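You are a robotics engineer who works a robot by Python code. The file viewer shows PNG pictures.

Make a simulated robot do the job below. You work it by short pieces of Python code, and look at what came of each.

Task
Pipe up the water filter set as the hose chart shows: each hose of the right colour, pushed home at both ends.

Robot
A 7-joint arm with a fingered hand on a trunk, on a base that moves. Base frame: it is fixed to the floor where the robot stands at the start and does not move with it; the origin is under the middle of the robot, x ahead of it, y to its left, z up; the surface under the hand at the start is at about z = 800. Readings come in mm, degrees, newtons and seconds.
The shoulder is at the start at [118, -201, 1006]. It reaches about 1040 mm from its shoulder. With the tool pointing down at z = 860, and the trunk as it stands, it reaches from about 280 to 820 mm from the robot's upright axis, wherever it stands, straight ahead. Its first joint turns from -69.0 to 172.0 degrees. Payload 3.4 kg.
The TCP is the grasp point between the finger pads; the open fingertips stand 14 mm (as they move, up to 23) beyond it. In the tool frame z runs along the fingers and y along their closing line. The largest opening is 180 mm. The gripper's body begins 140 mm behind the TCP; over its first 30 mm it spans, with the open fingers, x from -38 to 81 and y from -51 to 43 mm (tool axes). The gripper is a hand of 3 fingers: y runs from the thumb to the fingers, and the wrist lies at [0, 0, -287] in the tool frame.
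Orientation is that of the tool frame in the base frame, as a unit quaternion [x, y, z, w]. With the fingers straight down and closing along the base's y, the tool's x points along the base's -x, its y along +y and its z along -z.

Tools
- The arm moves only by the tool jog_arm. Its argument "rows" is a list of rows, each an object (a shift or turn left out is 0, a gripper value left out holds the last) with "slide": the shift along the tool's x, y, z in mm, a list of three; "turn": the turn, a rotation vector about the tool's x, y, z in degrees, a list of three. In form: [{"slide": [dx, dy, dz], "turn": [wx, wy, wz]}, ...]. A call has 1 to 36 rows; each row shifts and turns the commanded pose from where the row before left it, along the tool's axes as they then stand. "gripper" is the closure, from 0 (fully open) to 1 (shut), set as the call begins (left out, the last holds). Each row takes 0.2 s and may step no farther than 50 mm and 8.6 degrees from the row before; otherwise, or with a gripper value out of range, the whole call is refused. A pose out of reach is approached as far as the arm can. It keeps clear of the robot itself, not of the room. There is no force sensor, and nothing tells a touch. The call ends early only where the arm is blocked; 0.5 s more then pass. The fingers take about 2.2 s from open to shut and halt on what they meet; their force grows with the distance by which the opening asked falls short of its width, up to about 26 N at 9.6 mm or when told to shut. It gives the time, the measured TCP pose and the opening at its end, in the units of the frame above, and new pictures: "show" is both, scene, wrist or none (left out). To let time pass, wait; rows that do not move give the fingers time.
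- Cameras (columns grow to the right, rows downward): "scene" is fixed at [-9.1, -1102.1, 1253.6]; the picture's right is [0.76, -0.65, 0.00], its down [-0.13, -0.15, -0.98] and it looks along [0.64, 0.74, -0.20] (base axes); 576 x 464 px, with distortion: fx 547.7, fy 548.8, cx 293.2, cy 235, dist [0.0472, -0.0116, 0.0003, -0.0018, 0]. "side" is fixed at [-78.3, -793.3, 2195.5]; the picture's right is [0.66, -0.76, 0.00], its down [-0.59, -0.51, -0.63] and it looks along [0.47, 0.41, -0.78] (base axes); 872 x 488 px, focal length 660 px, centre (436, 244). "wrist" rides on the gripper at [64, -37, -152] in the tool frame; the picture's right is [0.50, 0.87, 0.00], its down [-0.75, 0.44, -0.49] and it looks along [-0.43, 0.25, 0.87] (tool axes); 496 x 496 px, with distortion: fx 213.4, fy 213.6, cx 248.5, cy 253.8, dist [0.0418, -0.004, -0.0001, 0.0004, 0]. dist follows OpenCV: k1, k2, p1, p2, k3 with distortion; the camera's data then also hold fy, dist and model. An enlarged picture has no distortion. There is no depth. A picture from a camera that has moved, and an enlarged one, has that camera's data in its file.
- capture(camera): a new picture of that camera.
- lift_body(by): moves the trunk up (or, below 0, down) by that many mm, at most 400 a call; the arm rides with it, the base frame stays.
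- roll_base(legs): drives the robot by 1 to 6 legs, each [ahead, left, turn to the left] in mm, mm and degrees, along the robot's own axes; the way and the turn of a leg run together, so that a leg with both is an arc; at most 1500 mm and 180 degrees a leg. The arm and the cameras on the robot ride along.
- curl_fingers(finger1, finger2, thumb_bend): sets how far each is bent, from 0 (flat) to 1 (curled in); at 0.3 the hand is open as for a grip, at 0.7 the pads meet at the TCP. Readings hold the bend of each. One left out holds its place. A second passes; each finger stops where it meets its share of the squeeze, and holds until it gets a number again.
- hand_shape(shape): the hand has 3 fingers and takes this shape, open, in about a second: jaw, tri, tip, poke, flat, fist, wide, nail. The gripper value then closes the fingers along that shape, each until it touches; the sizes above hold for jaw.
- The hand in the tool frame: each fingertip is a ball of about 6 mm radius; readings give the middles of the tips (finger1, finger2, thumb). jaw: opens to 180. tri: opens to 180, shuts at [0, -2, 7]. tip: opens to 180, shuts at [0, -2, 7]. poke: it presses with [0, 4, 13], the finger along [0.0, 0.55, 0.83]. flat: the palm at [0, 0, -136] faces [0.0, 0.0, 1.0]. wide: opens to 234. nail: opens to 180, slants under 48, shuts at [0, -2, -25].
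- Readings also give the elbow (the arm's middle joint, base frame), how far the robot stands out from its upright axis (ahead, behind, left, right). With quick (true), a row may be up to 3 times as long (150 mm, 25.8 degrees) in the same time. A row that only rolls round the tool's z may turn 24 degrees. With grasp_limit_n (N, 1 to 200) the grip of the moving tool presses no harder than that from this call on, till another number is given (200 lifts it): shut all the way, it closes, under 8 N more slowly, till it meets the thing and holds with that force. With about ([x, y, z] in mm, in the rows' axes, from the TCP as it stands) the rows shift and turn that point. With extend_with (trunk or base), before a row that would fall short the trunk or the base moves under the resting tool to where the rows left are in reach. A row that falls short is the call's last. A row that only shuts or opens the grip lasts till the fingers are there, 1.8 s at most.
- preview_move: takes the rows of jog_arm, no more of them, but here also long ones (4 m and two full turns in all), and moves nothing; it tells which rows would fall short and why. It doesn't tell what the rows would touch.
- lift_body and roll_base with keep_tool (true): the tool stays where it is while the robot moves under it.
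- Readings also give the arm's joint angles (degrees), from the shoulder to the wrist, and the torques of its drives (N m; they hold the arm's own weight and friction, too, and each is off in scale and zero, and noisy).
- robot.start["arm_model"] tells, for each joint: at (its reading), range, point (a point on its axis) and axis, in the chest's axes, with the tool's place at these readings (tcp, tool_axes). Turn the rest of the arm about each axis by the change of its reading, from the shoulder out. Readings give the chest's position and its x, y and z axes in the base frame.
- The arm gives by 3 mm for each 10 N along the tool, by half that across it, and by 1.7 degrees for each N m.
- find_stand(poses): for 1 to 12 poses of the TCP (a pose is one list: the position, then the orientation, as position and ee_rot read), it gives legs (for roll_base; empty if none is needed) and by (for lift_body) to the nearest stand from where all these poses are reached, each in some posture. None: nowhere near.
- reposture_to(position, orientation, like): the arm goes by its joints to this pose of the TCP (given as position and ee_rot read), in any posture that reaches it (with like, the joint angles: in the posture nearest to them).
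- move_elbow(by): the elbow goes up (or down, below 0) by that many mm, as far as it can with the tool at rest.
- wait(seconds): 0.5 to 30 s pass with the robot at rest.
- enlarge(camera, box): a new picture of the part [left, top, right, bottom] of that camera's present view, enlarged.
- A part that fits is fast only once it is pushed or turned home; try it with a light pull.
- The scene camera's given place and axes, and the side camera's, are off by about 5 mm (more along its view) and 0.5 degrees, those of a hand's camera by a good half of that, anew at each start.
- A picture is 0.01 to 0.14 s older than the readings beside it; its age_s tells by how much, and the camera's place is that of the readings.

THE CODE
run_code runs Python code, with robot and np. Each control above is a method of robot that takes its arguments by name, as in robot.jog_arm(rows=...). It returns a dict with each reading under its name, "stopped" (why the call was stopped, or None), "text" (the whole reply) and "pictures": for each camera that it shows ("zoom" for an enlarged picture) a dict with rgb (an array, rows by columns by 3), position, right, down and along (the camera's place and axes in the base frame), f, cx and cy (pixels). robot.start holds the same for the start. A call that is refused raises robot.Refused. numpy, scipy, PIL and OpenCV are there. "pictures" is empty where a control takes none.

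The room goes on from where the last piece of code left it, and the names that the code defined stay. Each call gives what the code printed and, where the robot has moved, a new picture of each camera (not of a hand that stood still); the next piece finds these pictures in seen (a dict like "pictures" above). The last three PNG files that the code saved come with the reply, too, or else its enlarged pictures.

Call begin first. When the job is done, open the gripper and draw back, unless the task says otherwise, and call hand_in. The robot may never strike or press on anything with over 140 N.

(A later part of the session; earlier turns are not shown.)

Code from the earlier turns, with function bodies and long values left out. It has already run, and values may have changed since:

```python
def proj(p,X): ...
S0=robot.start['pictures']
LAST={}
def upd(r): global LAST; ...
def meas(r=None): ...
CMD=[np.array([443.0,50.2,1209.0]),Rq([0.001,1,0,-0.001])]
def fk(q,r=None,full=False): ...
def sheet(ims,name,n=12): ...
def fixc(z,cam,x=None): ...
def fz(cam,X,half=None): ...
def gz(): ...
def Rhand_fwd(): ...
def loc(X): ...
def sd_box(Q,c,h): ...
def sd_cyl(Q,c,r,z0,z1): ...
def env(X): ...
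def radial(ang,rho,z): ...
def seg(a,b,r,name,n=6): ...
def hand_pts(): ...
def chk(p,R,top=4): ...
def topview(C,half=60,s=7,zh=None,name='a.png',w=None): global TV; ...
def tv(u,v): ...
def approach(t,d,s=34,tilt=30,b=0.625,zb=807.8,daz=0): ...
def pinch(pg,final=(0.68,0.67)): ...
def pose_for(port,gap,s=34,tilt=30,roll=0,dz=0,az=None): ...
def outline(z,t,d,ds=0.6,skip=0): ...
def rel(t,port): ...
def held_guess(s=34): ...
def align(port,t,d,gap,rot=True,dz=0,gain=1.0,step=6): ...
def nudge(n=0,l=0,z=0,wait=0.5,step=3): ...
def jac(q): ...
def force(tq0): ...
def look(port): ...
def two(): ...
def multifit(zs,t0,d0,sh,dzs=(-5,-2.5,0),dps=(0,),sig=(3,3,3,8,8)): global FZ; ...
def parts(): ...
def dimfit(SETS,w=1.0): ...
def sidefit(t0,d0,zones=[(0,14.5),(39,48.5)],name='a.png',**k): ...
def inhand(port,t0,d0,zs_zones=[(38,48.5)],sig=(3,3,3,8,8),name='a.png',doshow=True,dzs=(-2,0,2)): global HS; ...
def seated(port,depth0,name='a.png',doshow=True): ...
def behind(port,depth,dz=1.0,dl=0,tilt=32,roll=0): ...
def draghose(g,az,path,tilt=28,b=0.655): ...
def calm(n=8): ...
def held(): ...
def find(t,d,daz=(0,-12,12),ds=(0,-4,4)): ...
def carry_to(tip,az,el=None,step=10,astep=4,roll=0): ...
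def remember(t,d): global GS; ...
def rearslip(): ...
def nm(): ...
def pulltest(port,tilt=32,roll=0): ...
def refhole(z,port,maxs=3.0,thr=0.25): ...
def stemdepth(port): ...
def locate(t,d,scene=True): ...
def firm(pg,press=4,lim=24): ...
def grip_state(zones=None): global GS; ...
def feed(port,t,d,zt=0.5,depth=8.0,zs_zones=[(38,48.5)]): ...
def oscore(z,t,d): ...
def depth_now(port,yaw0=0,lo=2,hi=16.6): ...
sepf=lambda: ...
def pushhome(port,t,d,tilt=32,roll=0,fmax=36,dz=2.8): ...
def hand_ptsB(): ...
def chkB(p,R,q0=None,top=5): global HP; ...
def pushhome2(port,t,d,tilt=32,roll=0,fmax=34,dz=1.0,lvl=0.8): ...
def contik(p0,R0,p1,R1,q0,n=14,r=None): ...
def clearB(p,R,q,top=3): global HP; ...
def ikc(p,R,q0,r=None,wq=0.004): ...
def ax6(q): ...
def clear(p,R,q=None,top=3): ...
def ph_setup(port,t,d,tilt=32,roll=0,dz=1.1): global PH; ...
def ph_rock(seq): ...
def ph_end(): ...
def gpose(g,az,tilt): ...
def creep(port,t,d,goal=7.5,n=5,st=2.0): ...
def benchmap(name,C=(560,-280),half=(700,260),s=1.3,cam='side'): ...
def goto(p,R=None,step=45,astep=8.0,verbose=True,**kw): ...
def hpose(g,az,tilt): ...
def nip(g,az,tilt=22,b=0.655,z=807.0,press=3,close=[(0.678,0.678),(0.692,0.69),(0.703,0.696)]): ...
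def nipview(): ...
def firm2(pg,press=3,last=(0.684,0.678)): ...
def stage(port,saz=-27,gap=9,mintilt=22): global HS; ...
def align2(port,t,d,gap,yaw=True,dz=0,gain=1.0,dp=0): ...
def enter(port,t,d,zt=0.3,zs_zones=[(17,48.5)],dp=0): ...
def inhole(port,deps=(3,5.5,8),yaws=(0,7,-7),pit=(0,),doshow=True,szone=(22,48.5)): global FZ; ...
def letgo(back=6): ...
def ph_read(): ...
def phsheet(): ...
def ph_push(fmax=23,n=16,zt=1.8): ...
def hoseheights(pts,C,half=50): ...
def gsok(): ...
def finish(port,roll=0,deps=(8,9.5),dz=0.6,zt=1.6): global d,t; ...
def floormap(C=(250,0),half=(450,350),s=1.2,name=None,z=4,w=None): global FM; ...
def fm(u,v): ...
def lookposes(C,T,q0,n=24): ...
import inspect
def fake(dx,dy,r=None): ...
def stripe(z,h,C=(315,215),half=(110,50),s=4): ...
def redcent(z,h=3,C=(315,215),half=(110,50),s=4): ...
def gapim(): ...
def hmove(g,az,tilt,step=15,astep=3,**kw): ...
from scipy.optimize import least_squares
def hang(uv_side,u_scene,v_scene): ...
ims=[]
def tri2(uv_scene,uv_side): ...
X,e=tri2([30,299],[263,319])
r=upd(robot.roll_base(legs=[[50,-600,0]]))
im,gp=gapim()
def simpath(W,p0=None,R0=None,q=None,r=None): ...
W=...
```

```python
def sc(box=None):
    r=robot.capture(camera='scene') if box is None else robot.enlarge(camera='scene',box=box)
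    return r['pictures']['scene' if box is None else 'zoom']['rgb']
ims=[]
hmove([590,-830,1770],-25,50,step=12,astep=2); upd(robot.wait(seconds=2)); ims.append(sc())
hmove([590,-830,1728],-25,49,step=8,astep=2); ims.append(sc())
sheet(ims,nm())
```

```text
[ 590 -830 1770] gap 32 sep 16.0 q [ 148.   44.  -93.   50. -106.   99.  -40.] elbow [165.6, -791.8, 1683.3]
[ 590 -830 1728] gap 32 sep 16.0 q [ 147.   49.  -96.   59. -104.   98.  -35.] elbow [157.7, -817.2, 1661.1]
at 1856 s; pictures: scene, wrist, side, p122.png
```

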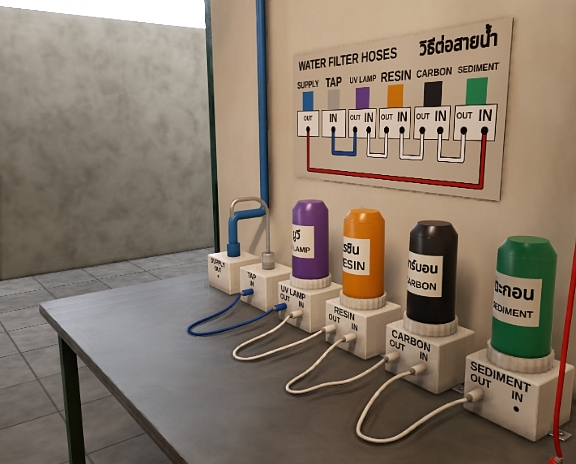

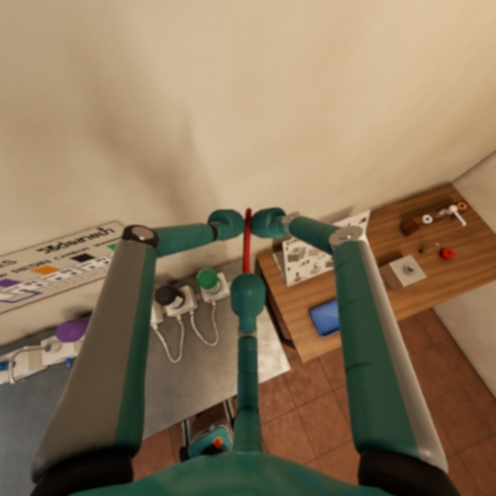

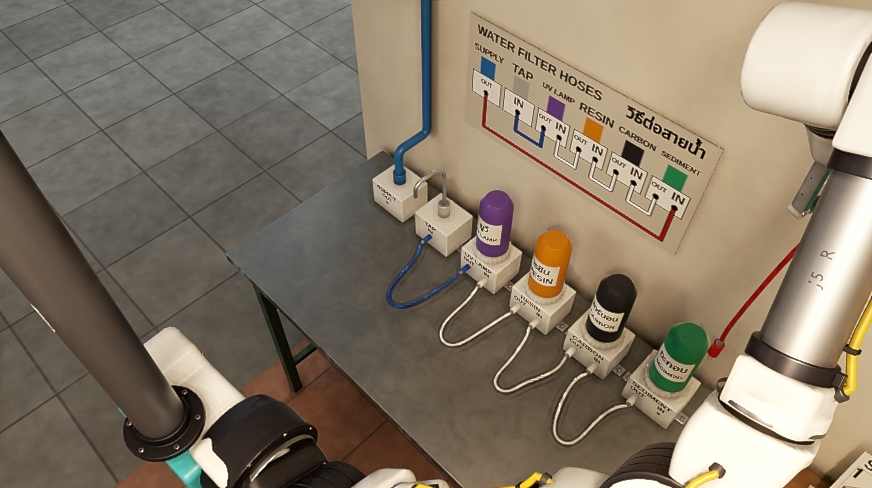

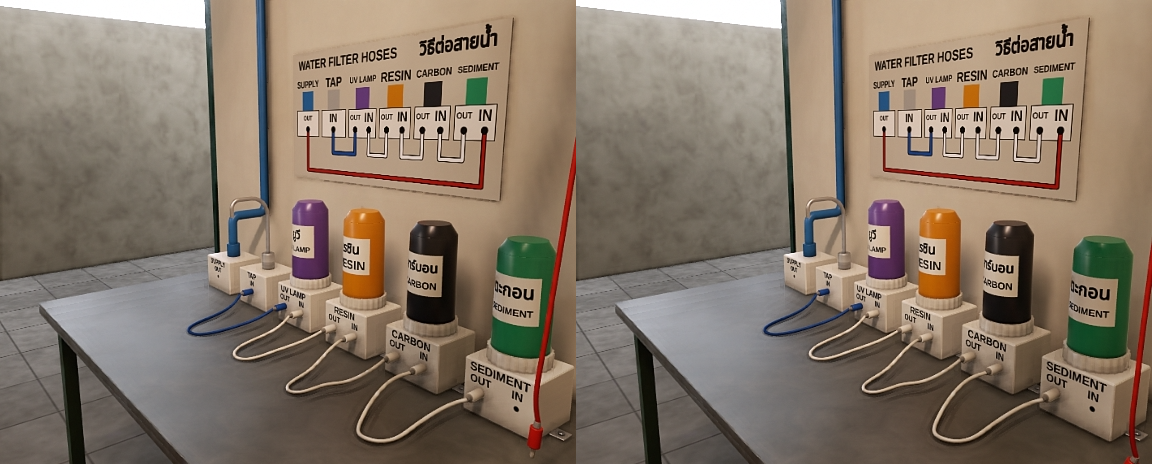

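```python
ims=[]
hmove([575,-822,1716],-25,48,step=6,astep=2)
hmove([520,-790,1665],-30,44,step=8,astep=2); ims.append(sc())
hmove([470,-700,1580],-40,40,step=10,astep=2); ims.append(sc())
hmove([480,-550,1440],-55,30,step=12,astep=2)
sheet(ims,nm())
```

```text
[ 575 -822 1716] gap 32 sep 16.0 q [ 147.   51.  -95.   63. -104.  100.  -33.] elbow [149.1, -825.5, 1653.9]
[ 520 -790 1665] gap 32 sep 16.0 q [ 148.   55.  -95.   78. -102.  109.  -20.] elbow [132.0, -845.2, 1641.3]
[ 470 -700 1580] gap 32 sep 16.0 q [ 148.   53. -100.   97.  -93.  114.   11.] elbow [142.3, -834.7, 1648.2]
[ 480 -550 1440] gap 31 sep 15.5 q [ 142.   34. -114.   98.  -77.  103.   47.] elbow [221.6, -735.2, 1684.4]
at 1872 s; pictures: scene, wrist, side, p123.png
```

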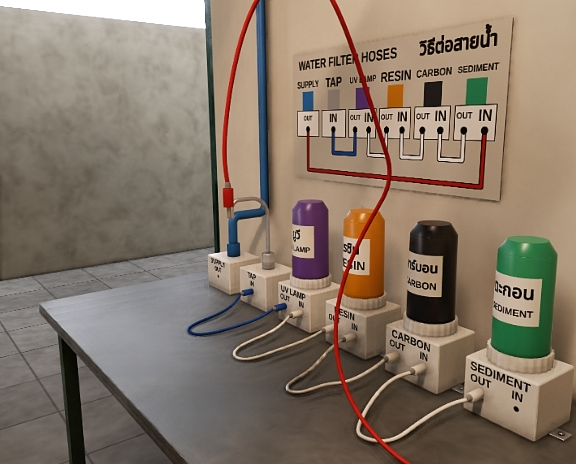

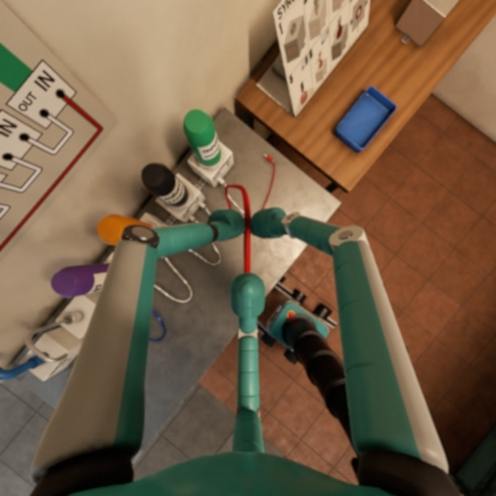

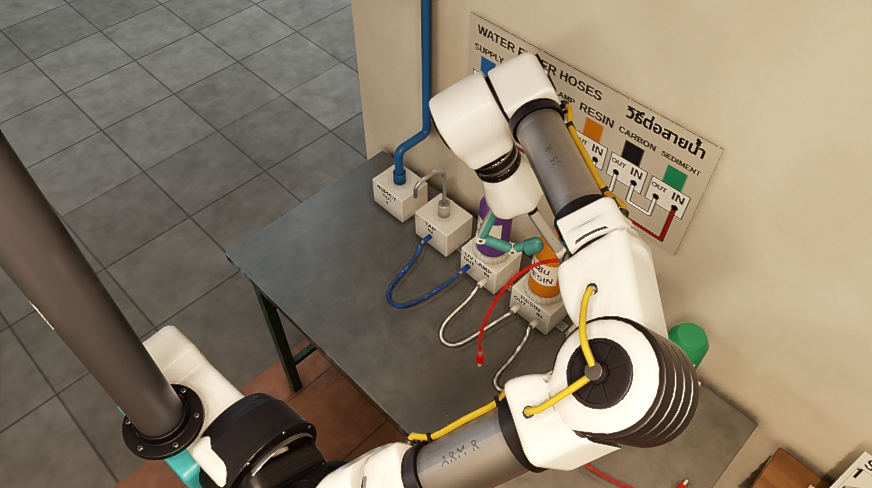

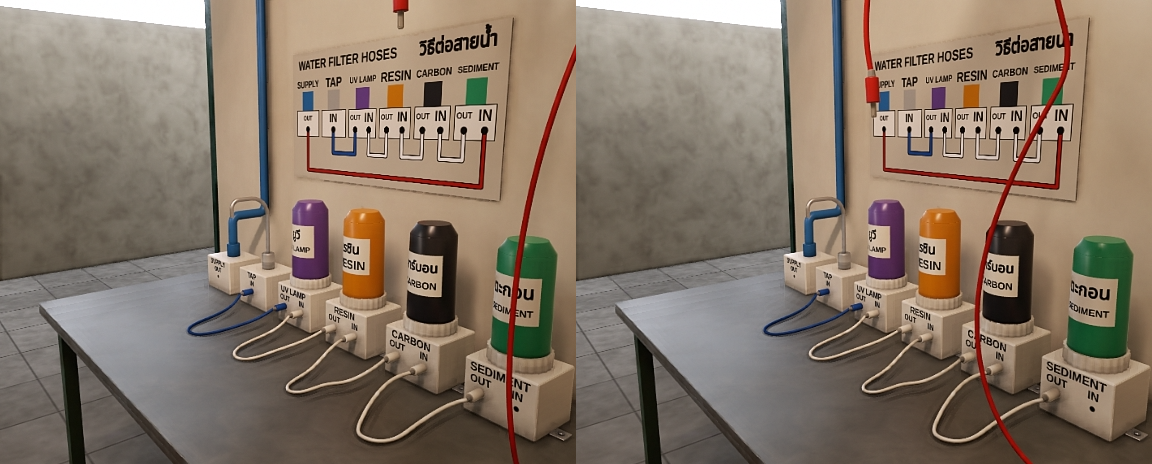

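```python
hmove([505,-500,1420],-75,25,step=10,astep=2)
ims=[]
for k in range(2):
    r=upd(robot.roll_base(legs=[[5,115,0]])); print(r['stopped'],r['robot x, y, heading'])
    r=upd(robot.lift_body(by=-95)); upd(robot.wait(seconds=0.7)); print(r['stopped'],r['position'],gapim()[1],r['chest position'])
    ims.append(sc())
CMD[0],CMD[1]=meas(); sheet(ims,nm())
```

```text
[ 505 -500 1420] gap 31 sep 15.5 q [ 136.   23. -117.   83.  -70.  105.   62.] elbow [267.5, -668.3, 1681.8]
None [-11.2, -225.9, 0.2]
None [508.1, -395.7, 1326.0] 28 [-5.3, -232.0, 1335.4]
None [-6.5, -107.8, 0.1]
None [514.1, -261.6, 1233.9] 38 [9.0, -118.8, 1239.2]
at 1886 s; pictures: scene, wrist, side, p124.png
```

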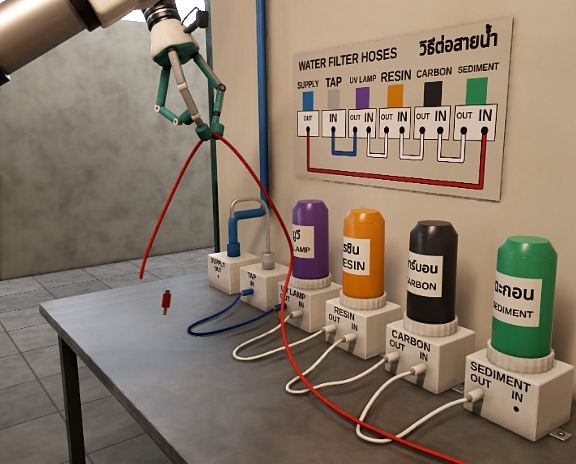

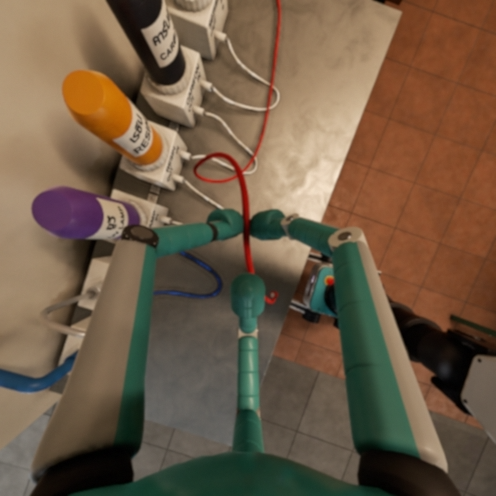

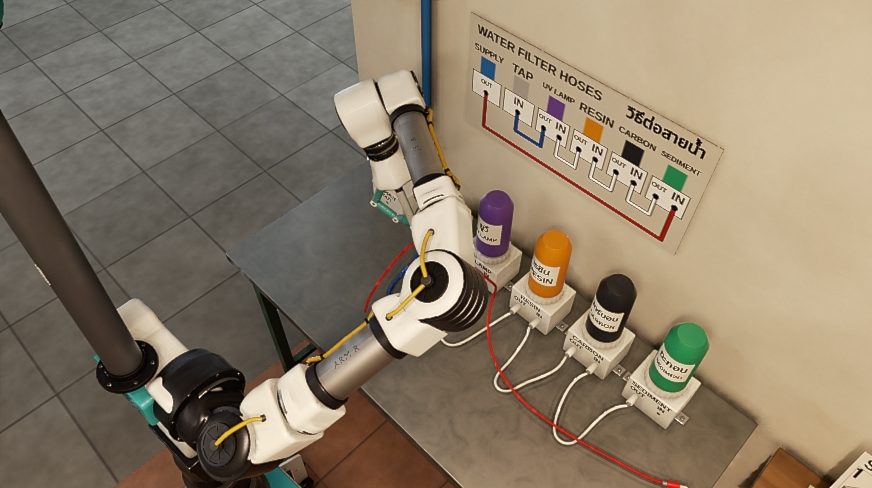

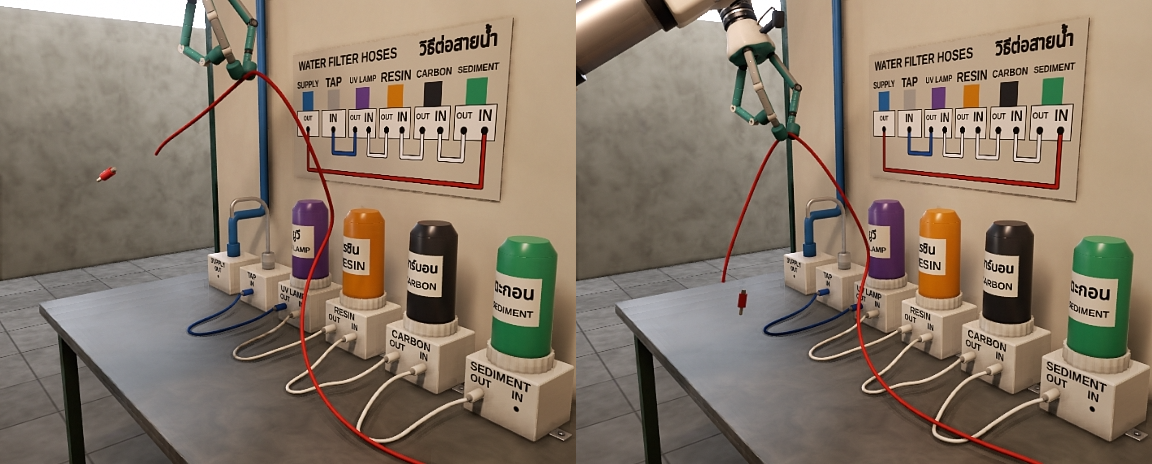

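```python
ims=[]
for k in range(6):
    upd(robot.wait(seconds=1.5)); ims.append(sc()[60:400,60:340])
im,gp=gapim(); print(gp,sepf()); sheet(ims,nm()); sheet([im,fz('scene',meas()[0])['rgb']],nm())
```

```text
38 17.1583798768998
at 1899 s; pictures: scene, wrist, side, p125.png, p126.png
```

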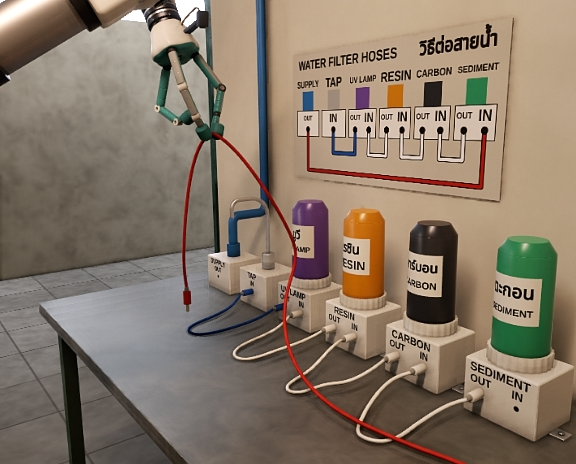

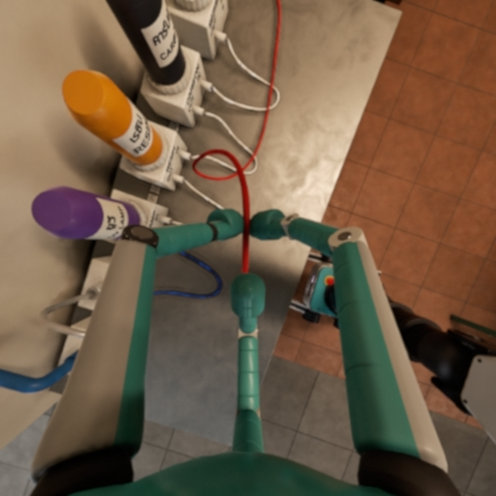

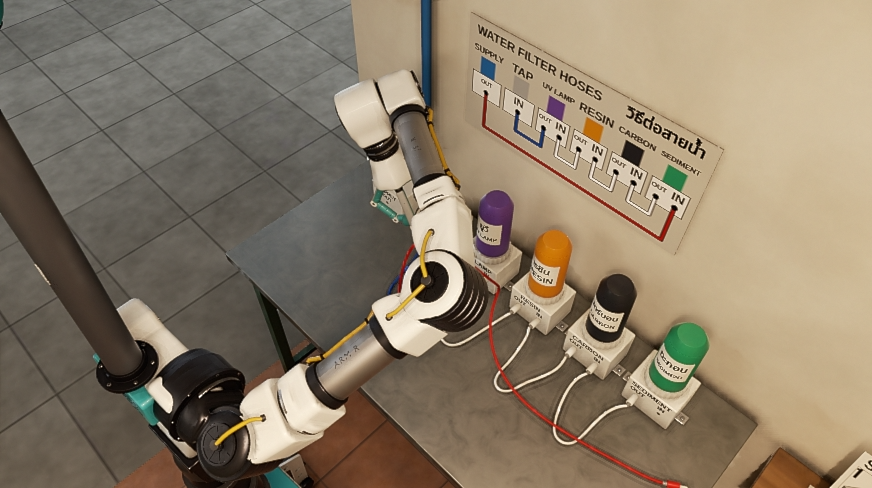

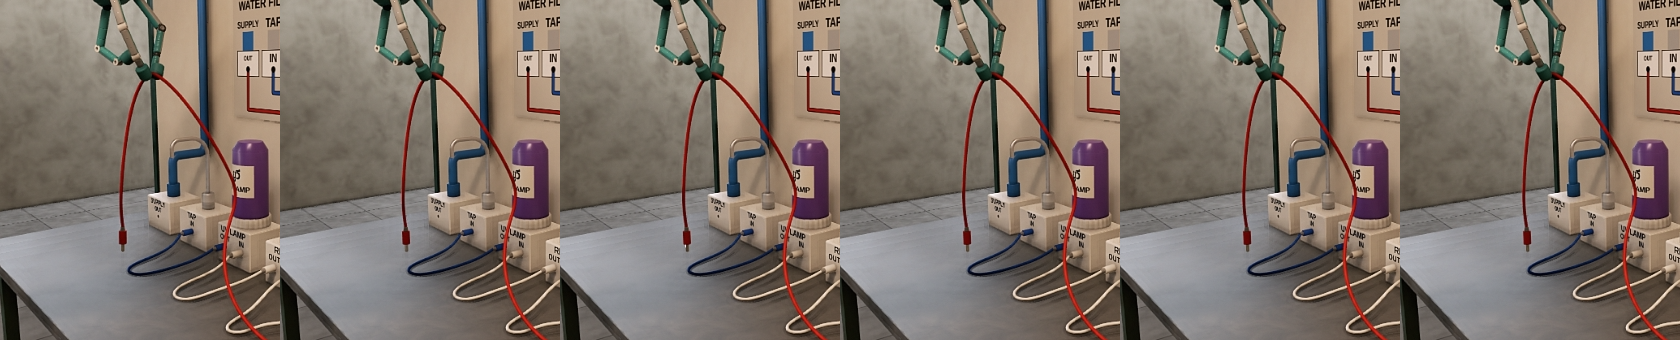

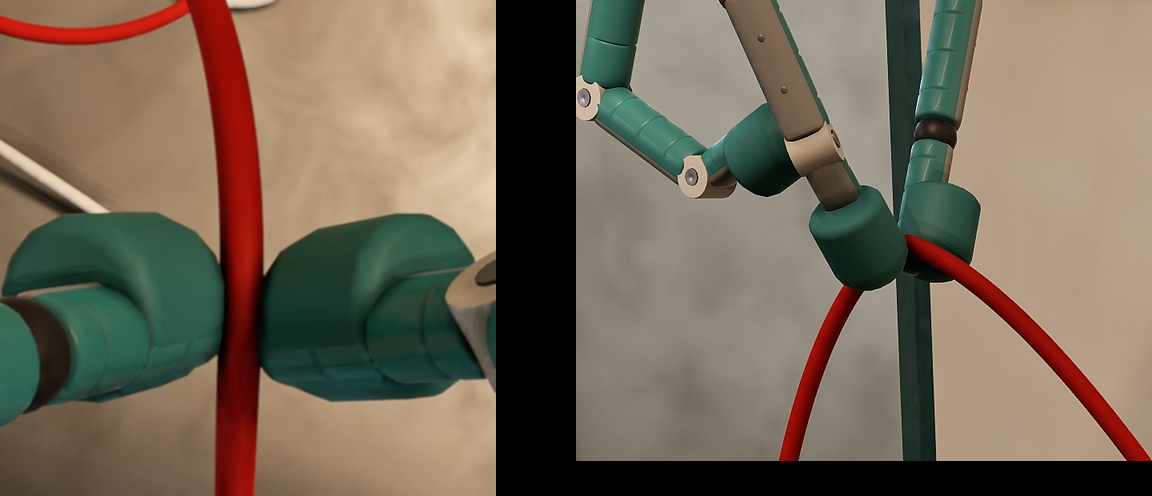

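```python
r=upd(robot.roll_base(legs=[[26,170,0]],keep_tool=True)); print(r['stopped'],r['robot x, y, heading'],r['position'],r['joint angles']); upd(robot.wait(seconds=1)); CMD[0],CMD[1]=meas()
simpath([([560,-130,1215],-80,22),([650,0,1195],-85,20),([490,110,812],-95,20)])
ims=[]
hmove([560,-130,1215],-80,22,step=10,astep=2); ims.append(sc())
hmove([640,-10,1200],-85,20,step=8,astep=2); upd(robot.wait(seconds=2))
```

```text
None [21.7, 54.3, -0.1] [515.6, -258.7, 1232.5] [134.6, 48.0, -106.1, 95.1, -84.9, 115.6, 52.8]
([560, -130, 1215], -80, 22) [ 132.   28. -111.   81.  -74.  109.   64.] 0.0 elbow [ 329. -304. 1454.]
([650, 0, 1195], -85, 20) [ 124.    3. -115.   46.  -70.  107.   59.] 0.0 elbow [ 386. -143. 1427.]
([490, 110, 812], -95, 20) [  98.   -4. -123.   73.  -78.   80.  108.] 0.0 elbow [ 431.  -92. 1258.]
[ 560 -130 1215] gap 38 sep 17.2 q [ 135.   28. -115.   82.  -72.  106.   64.] elbow [319.8, -298.7, 1470.5]
[ 640  -10 1200] gap 38 sep 17.2 q [ 126.    7. -115.   53.  -69.  107.   62.] elbow [378.9, -162.1, 1440.9]
at 1915 s; pictures: scene, wrist, side, 3917_zoom.png, 3922_zoom.png
```

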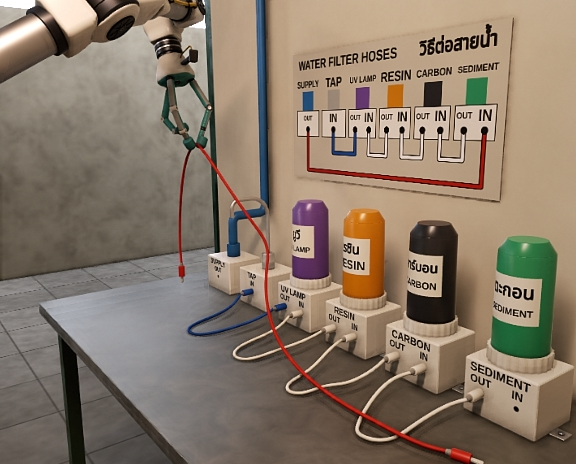

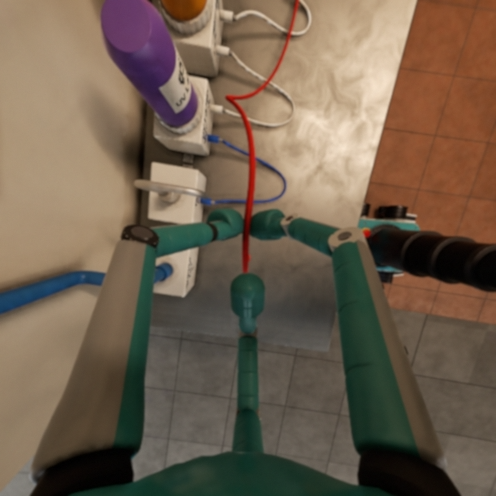

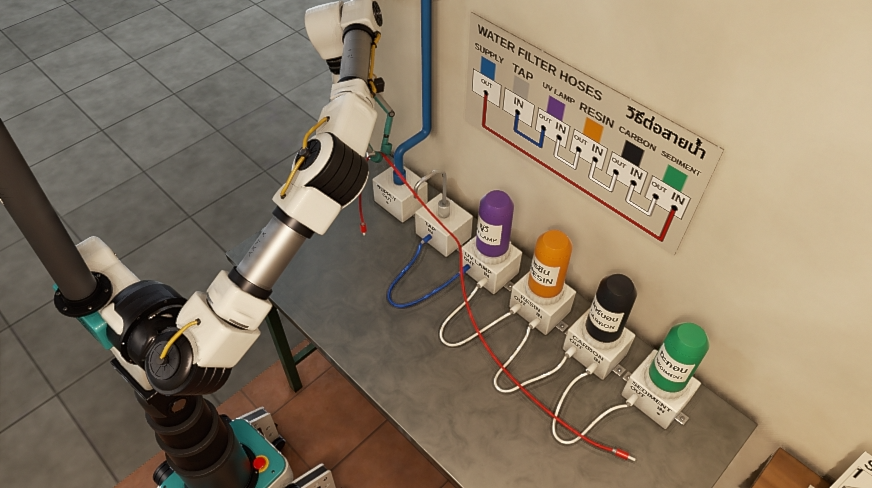

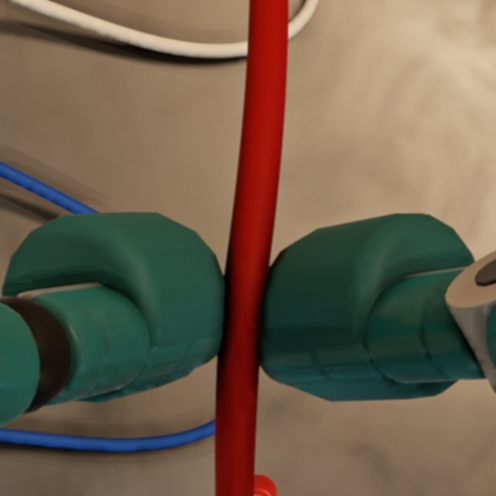

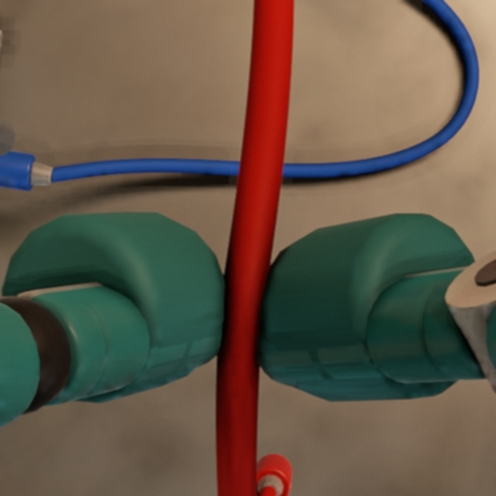

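```python
X,e=tri2([182,282],[364,237]); print(X,e)
zt=1200-(X[2]-802)
ims=[]
hmove([675,15,zt+8],-88,20,step=6,astep=2); upd(robot.wait(seconds=2)); 
hmove([665,20,zt-6],-88,20,step=5,astep=2); ims.append(sc())
hmove([590,60,zt-70],-92,20,step=7,astep=2); ims.append(sc())
hmove([540,90,zt-170],-95,20,step=7,astep=2); sheet(ims,nm())
```

```text
[629.  65. 863.] 0.6
[ 675.   15. 1147.] gap 38 sep 17.2 q [ 119.    0. -117.   42.  -70.  105.   61.] elbow [402.4, -120.2, 1400.2]
[ 665.   20. 1133.] gap 38 sep 17.2 q [ 119.    1. -117.   46.  -70.  103.   64.] elbow [402.7, -124.2, 1401.0]
[ 590.   60. 1069.] gap 38 sep 17.2 q [ 118.    3. -116.   65.  -67.   98.   84.] elbow [405.2, -135.8, 1395.4]
[540.  90. 969.] gap 37 sep 17.2 q [ 112.    1. -118.   73.  -69.   90.   99.] elbow [420.1, -120.6, 1352.6]
at 1933 s; pictures: scene, wrist, side, p127.png
```

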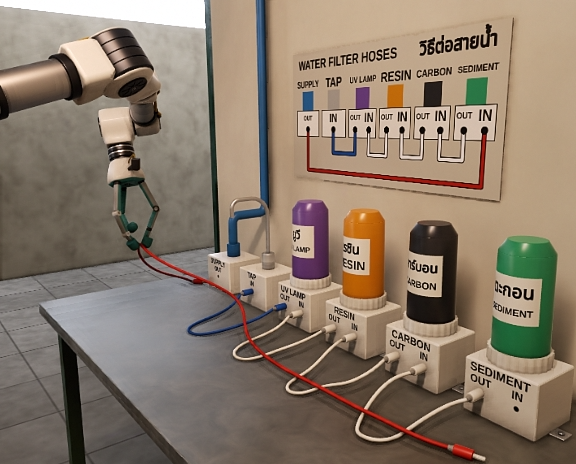

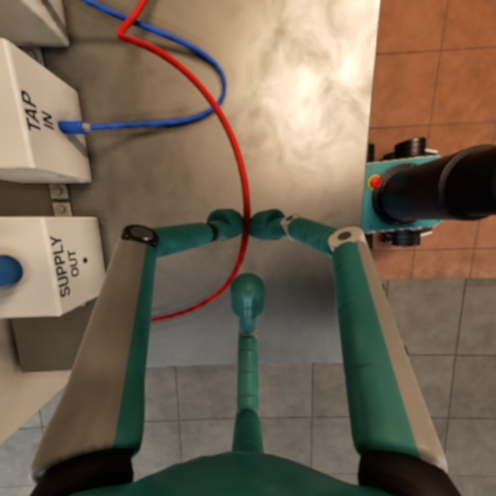

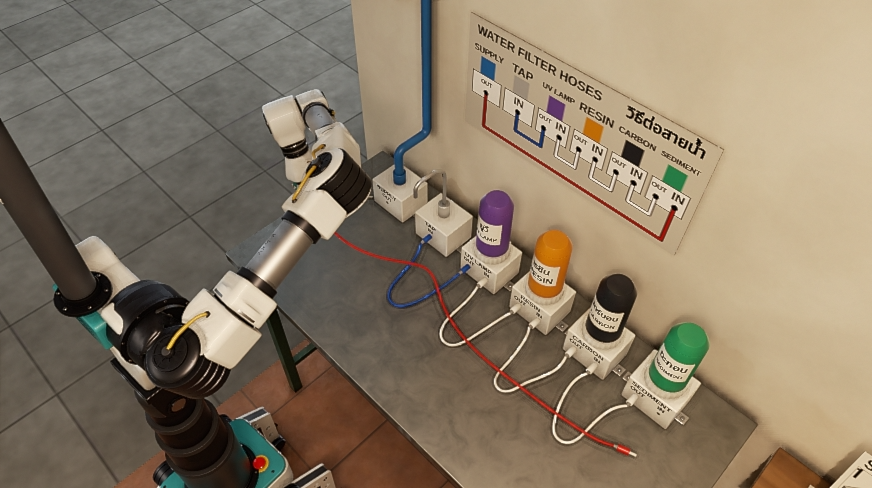

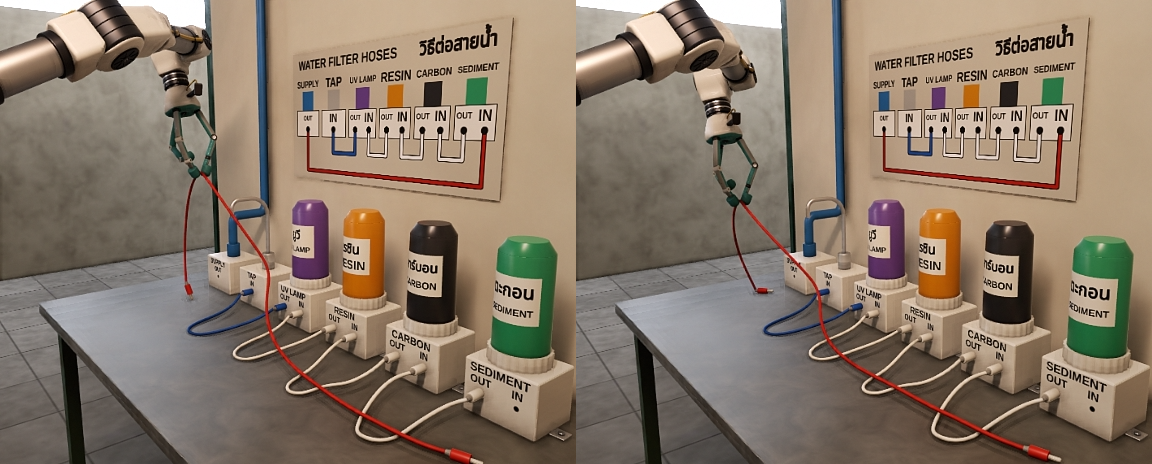

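```python
hmove([505,90,890],-100,20,step=7,astep=2)
hmove([490,80,835],-105,20,step=7,astep=2)
benchmap(nm());
```

```text
[505  90 890] gap 38 sep 17.2 q [ 106.    0. -121.   77.  -72.   84.  109.] elbow [430.0, -119.7, 1310.4]
[490  80 835] gap 39 sep 17.2 q [ 101.    0. -124.   77.  -74.   80.  115.] elbow [435.3, -121.4, 1286.1]
at 1939 s; pictures: scene, wrist, side, p128.png
```

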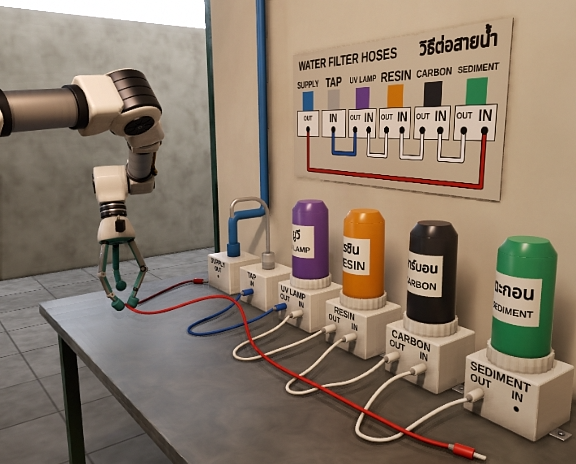

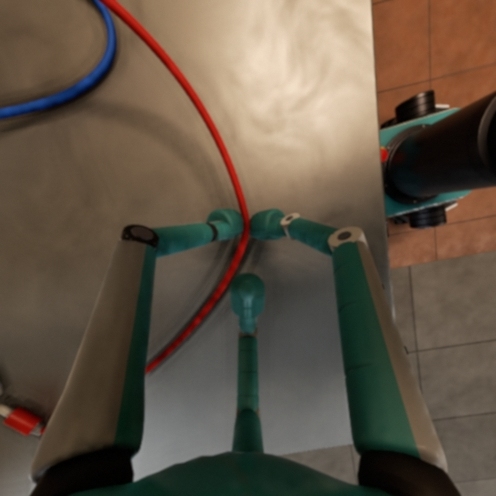

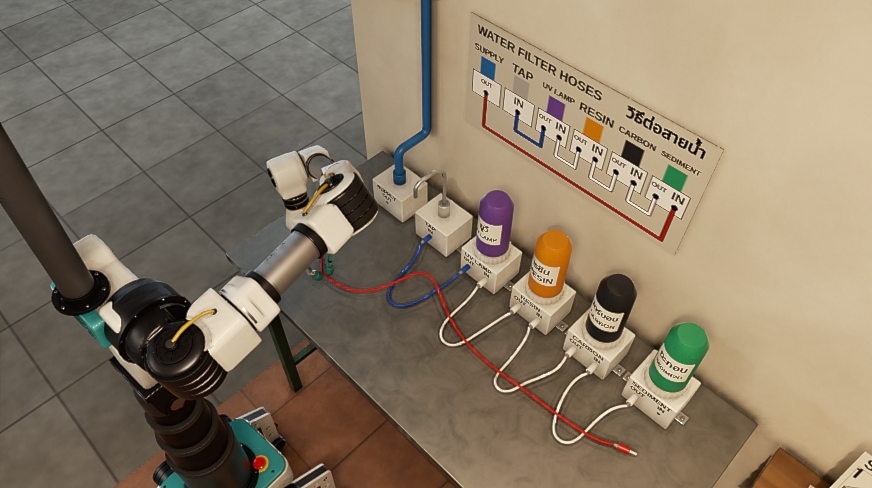

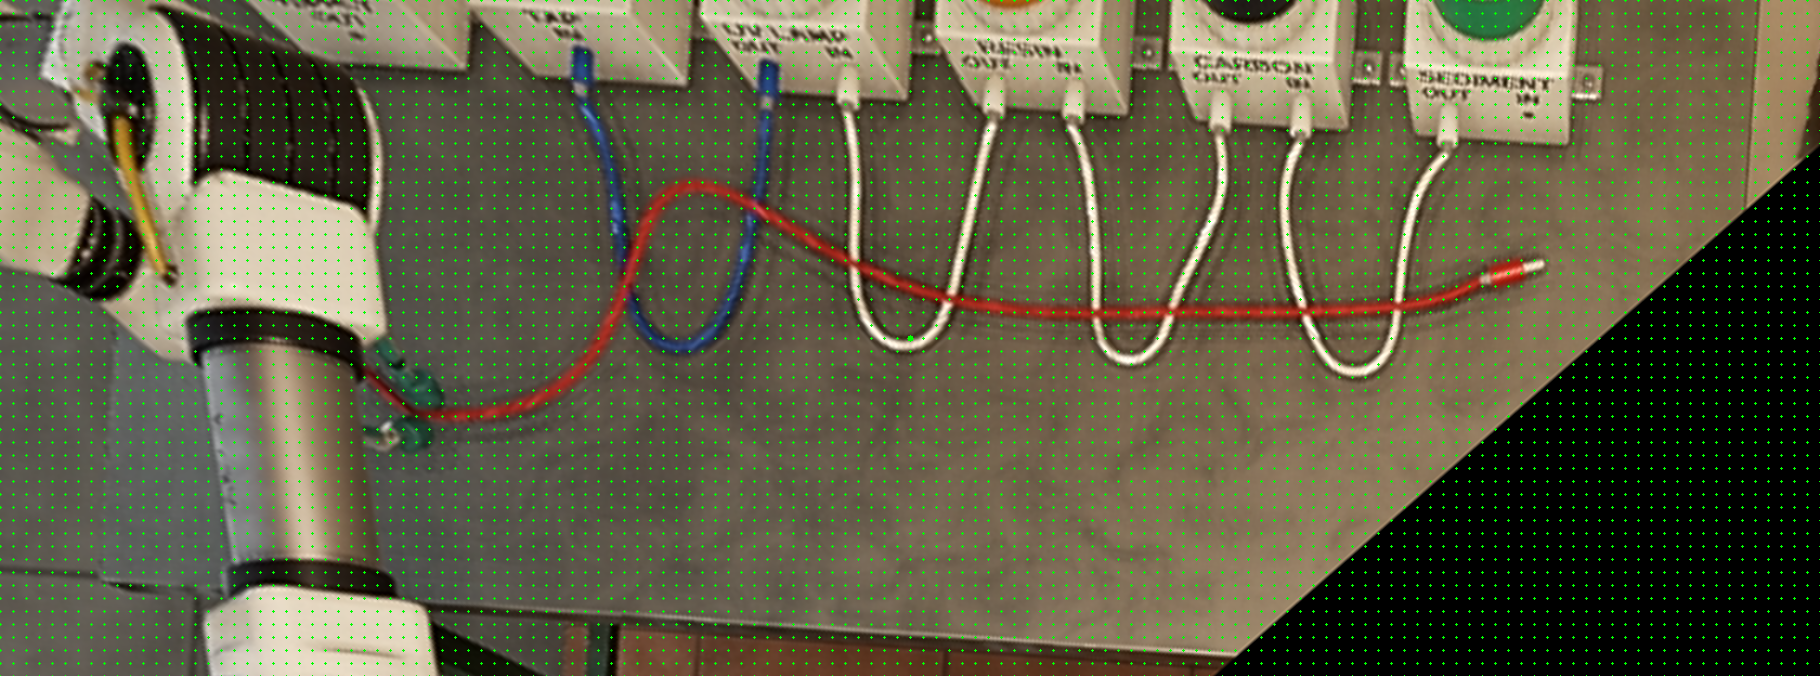

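```python
hmove([492,40,830],-108,20,step=6,astep=2)
hmove([495,40,813],-108,20,step=5,astep=2)
ims=[sc()]
for b in [0.68,0.66,0.63]: upd(robot.curl_fingers(finger1=b,thumb_bend=b))
upd(robot.wait(seconds=1.5)); ims.append(sc()); sheet(ims,nm())
```

```text
[492  40 830] gap 40 sep 17.2 q [ 101.    5. -126.   81.  -75.   78.  116.] elbow [433.4, -154.1, 1289.7]
[495  40 813] gap 40 sep 17.2 q [ 100.    5. -126.   79.  -76.   77.  116.] elbow [435.6, -148.3, 1279.0]
at 1948 s; pictures: scene, wrist, side, p129.png
```

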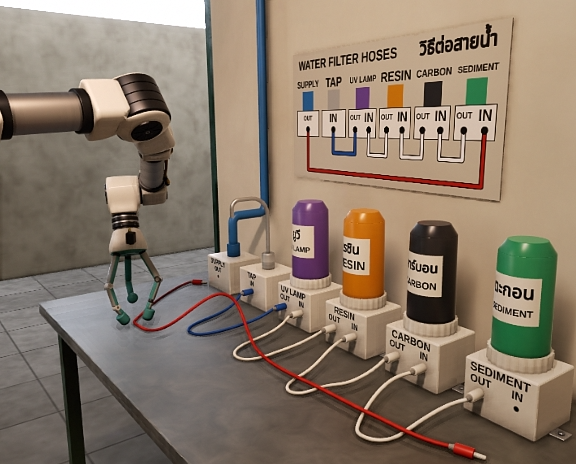

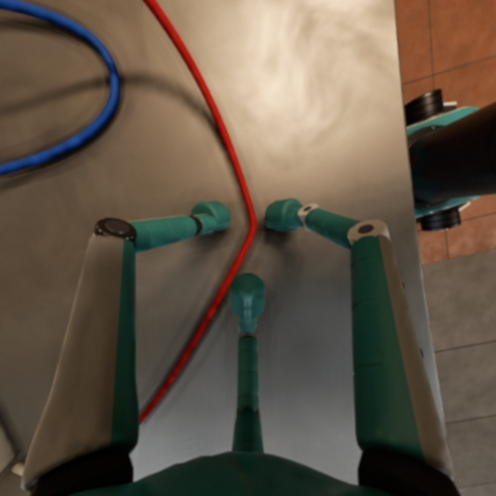

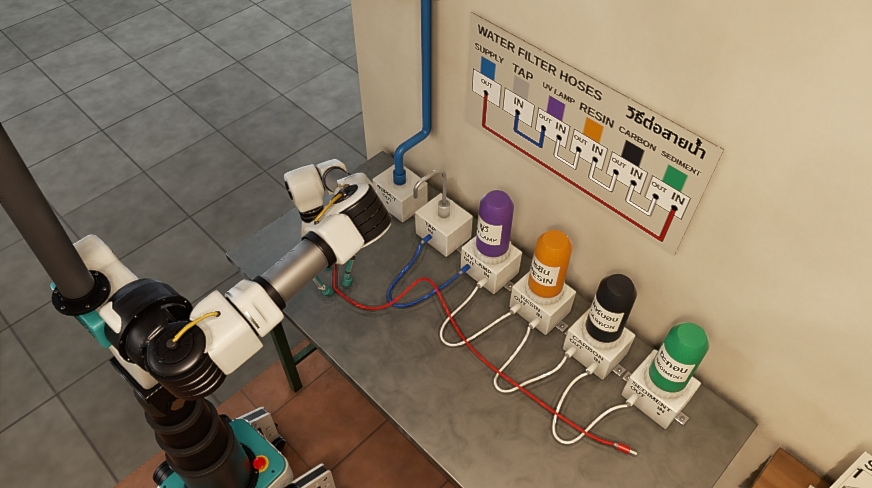

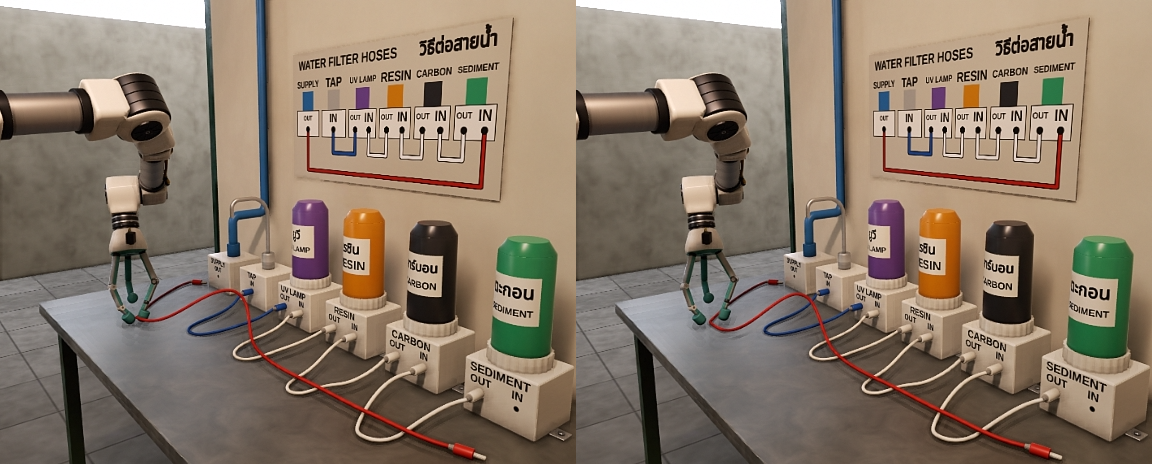

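```python
goto(CMD[0]+[0,0,60],step=10,verbose=False); upd(robot.curl_fingers(finger1=0.6,thumb_bend=0.6))
p,R=gpose([520,60,980],-10,25); q,e=contik(CMD[0],CMD[1],p,R,LAST['joint angles']); print(q.round(0),e,clear(p,R,q))
goto(CMD[0]+[0,0,90],verbose=False); goto(p,R)
r=upd(robot.roll_base(legs=[[-21,-54,0]])); print(r['stopped'],r['robot x, y, heading'])
r=upd(robot.lift_body(by=1160-LAST['chest position'][2])); upd(robot.wait(seconds=1)); CMD[0],CMD[1]=meas(); print(r['stopped'],LAST['position'],LAST['chest position'],LAST['joint angles'])
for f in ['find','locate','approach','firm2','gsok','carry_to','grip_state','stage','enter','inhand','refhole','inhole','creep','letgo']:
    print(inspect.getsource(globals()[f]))
```

```text
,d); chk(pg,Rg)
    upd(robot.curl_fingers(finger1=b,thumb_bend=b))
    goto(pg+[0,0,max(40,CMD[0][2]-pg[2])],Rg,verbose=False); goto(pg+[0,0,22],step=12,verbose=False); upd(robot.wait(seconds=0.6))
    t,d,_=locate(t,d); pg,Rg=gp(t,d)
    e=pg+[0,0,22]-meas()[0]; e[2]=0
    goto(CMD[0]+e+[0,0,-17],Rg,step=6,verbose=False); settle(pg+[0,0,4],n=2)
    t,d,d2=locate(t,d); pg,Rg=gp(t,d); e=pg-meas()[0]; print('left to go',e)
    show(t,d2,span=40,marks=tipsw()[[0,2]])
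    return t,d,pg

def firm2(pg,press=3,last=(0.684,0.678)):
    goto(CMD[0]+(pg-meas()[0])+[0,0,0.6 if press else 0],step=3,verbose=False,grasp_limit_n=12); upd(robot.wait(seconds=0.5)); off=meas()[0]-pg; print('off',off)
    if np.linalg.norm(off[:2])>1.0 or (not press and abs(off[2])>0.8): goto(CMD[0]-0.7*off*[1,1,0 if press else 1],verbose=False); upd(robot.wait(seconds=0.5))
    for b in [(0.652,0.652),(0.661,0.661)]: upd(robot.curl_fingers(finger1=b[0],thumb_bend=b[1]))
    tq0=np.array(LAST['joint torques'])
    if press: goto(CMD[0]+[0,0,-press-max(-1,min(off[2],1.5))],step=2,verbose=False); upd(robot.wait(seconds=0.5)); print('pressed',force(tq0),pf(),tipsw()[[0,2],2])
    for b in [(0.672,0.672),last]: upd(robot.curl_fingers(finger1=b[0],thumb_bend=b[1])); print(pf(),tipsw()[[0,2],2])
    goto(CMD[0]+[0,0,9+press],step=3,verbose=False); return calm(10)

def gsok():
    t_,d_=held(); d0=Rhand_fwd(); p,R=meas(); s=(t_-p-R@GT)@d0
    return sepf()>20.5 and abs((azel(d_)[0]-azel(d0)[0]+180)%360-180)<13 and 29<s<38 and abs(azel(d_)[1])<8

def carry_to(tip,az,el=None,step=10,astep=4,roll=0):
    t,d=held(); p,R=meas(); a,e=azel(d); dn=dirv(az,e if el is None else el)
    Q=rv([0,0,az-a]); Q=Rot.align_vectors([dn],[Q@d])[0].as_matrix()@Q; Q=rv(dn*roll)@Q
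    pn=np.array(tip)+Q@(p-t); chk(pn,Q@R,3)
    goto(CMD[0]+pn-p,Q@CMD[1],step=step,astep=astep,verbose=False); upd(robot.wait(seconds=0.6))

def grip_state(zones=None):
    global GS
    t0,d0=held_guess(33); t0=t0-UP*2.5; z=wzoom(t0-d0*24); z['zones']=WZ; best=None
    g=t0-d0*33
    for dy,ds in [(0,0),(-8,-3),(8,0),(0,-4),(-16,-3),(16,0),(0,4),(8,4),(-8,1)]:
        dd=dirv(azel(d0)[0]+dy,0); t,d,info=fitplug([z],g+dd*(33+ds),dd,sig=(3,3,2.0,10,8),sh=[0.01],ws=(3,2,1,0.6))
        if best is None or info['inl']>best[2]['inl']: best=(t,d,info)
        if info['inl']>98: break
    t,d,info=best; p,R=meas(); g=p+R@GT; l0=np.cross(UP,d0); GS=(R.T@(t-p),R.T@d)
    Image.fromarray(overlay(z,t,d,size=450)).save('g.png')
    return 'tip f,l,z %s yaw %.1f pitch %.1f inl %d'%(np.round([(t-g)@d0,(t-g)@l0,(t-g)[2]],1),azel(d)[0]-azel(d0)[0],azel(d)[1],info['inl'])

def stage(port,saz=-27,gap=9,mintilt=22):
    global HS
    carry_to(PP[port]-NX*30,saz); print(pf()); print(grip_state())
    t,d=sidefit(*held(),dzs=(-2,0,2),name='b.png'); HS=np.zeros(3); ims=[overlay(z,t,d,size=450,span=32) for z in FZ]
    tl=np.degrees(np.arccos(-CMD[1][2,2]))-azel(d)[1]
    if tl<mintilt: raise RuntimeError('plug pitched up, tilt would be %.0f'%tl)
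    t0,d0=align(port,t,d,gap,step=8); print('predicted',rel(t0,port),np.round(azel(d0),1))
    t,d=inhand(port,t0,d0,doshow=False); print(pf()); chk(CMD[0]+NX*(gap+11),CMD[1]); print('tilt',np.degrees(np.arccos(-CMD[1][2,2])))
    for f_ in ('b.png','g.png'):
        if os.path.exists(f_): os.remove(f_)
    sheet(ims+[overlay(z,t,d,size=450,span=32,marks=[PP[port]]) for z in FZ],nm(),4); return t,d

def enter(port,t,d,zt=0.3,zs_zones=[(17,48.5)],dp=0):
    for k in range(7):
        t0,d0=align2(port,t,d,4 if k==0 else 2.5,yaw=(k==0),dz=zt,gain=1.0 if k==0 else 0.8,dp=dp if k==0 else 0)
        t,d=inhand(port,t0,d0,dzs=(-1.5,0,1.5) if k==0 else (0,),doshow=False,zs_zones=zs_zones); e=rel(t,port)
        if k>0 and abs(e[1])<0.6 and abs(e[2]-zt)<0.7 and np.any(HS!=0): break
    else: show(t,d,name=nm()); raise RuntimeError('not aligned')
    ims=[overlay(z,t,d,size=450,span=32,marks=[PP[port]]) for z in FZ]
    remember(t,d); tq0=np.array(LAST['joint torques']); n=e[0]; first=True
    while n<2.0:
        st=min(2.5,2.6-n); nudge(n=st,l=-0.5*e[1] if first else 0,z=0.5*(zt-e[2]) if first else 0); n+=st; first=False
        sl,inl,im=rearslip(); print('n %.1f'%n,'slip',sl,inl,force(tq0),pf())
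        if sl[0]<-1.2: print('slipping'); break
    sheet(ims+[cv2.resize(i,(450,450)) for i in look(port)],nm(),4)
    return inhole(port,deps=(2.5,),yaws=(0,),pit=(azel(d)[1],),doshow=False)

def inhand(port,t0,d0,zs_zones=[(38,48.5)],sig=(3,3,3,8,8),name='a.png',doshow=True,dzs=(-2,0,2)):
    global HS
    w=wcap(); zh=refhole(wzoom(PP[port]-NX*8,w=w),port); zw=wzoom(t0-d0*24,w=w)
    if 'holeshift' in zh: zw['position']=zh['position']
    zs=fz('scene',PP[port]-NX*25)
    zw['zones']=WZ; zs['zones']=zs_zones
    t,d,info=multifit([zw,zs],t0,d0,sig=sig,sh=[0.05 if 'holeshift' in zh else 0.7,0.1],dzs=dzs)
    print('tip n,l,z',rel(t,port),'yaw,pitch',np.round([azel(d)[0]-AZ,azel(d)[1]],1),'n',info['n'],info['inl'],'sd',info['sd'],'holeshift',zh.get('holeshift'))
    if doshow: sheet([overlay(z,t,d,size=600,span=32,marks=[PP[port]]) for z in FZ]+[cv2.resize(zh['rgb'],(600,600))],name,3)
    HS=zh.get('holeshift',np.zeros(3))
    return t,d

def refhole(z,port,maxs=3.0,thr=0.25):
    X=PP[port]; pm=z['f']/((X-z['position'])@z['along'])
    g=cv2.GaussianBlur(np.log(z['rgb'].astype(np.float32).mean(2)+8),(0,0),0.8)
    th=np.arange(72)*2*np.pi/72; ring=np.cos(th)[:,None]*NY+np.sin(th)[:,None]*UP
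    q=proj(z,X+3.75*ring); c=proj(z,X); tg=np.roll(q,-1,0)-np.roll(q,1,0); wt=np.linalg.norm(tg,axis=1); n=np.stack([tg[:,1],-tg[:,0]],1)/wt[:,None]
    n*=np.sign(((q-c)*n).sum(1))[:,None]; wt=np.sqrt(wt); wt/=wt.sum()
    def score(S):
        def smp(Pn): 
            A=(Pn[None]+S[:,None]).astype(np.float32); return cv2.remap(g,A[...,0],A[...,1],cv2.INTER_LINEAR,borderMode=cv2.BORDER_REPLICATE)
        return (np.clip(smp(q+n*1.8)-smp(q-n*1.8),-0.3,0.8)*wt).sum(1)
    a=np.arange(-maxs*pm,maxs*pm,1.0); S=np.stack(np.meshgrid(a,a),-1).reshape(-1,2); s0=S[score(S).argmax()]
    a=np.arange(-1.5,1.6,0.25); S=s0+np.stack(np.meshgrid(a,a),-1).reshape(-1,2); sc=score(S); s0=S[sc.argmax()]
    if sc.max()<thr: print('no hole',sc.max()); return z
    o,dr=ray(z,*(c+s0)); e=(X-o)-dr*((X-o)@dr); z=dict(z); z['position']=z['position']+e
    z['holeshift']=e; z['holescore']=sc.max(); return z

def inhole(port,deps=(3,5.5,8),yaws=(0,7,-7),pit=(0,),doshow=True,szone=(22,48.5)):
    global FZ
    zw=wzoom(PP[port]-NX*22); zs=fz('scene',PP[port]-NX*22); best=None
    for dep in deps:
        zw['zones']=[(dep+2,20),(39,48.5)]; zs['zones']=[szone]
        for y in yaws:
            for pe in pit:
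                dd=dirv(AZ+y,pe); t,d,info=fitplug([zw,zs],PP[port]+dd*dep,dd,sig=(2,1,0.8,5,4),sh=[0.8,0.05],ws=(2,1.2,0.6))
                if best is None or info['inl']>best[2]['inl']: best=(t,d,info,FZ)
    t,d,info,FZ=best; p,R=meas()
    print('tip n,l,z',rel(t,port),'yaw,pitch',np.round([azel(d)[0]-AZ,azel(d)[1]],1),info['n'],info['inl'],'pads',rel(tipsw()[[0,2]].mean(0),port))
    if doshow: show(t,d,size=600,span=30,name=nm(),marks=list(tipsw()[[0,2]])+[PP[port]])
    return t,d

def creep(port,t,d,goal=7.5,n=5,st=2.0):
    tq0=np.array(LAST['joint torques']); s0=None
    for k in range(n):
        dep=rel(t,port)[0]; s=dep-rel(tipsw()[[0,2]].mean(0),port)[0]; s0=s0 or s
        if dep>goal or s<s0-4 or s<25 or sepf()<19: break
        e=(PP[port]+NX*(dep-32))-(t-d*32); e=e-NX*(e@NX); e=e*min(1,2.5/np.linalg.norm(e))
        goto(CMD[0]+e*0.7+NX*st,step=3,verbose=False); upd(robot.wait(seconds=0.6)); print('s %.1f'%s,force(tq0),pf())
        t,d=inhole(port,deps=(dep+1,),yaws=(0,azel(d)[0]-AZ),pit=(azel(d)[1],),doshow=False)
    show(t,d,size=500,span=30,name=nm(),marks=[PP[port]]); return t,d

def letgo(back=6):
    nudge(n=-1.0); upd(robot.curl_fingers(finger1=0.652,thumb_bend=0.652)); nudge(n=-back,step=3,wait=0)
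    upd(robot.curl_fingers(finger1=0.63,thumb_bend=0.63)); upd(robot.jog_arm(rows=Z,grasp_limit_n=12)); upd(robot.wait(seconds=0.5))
at 1959 s; pictures: scene, wrist, side
```

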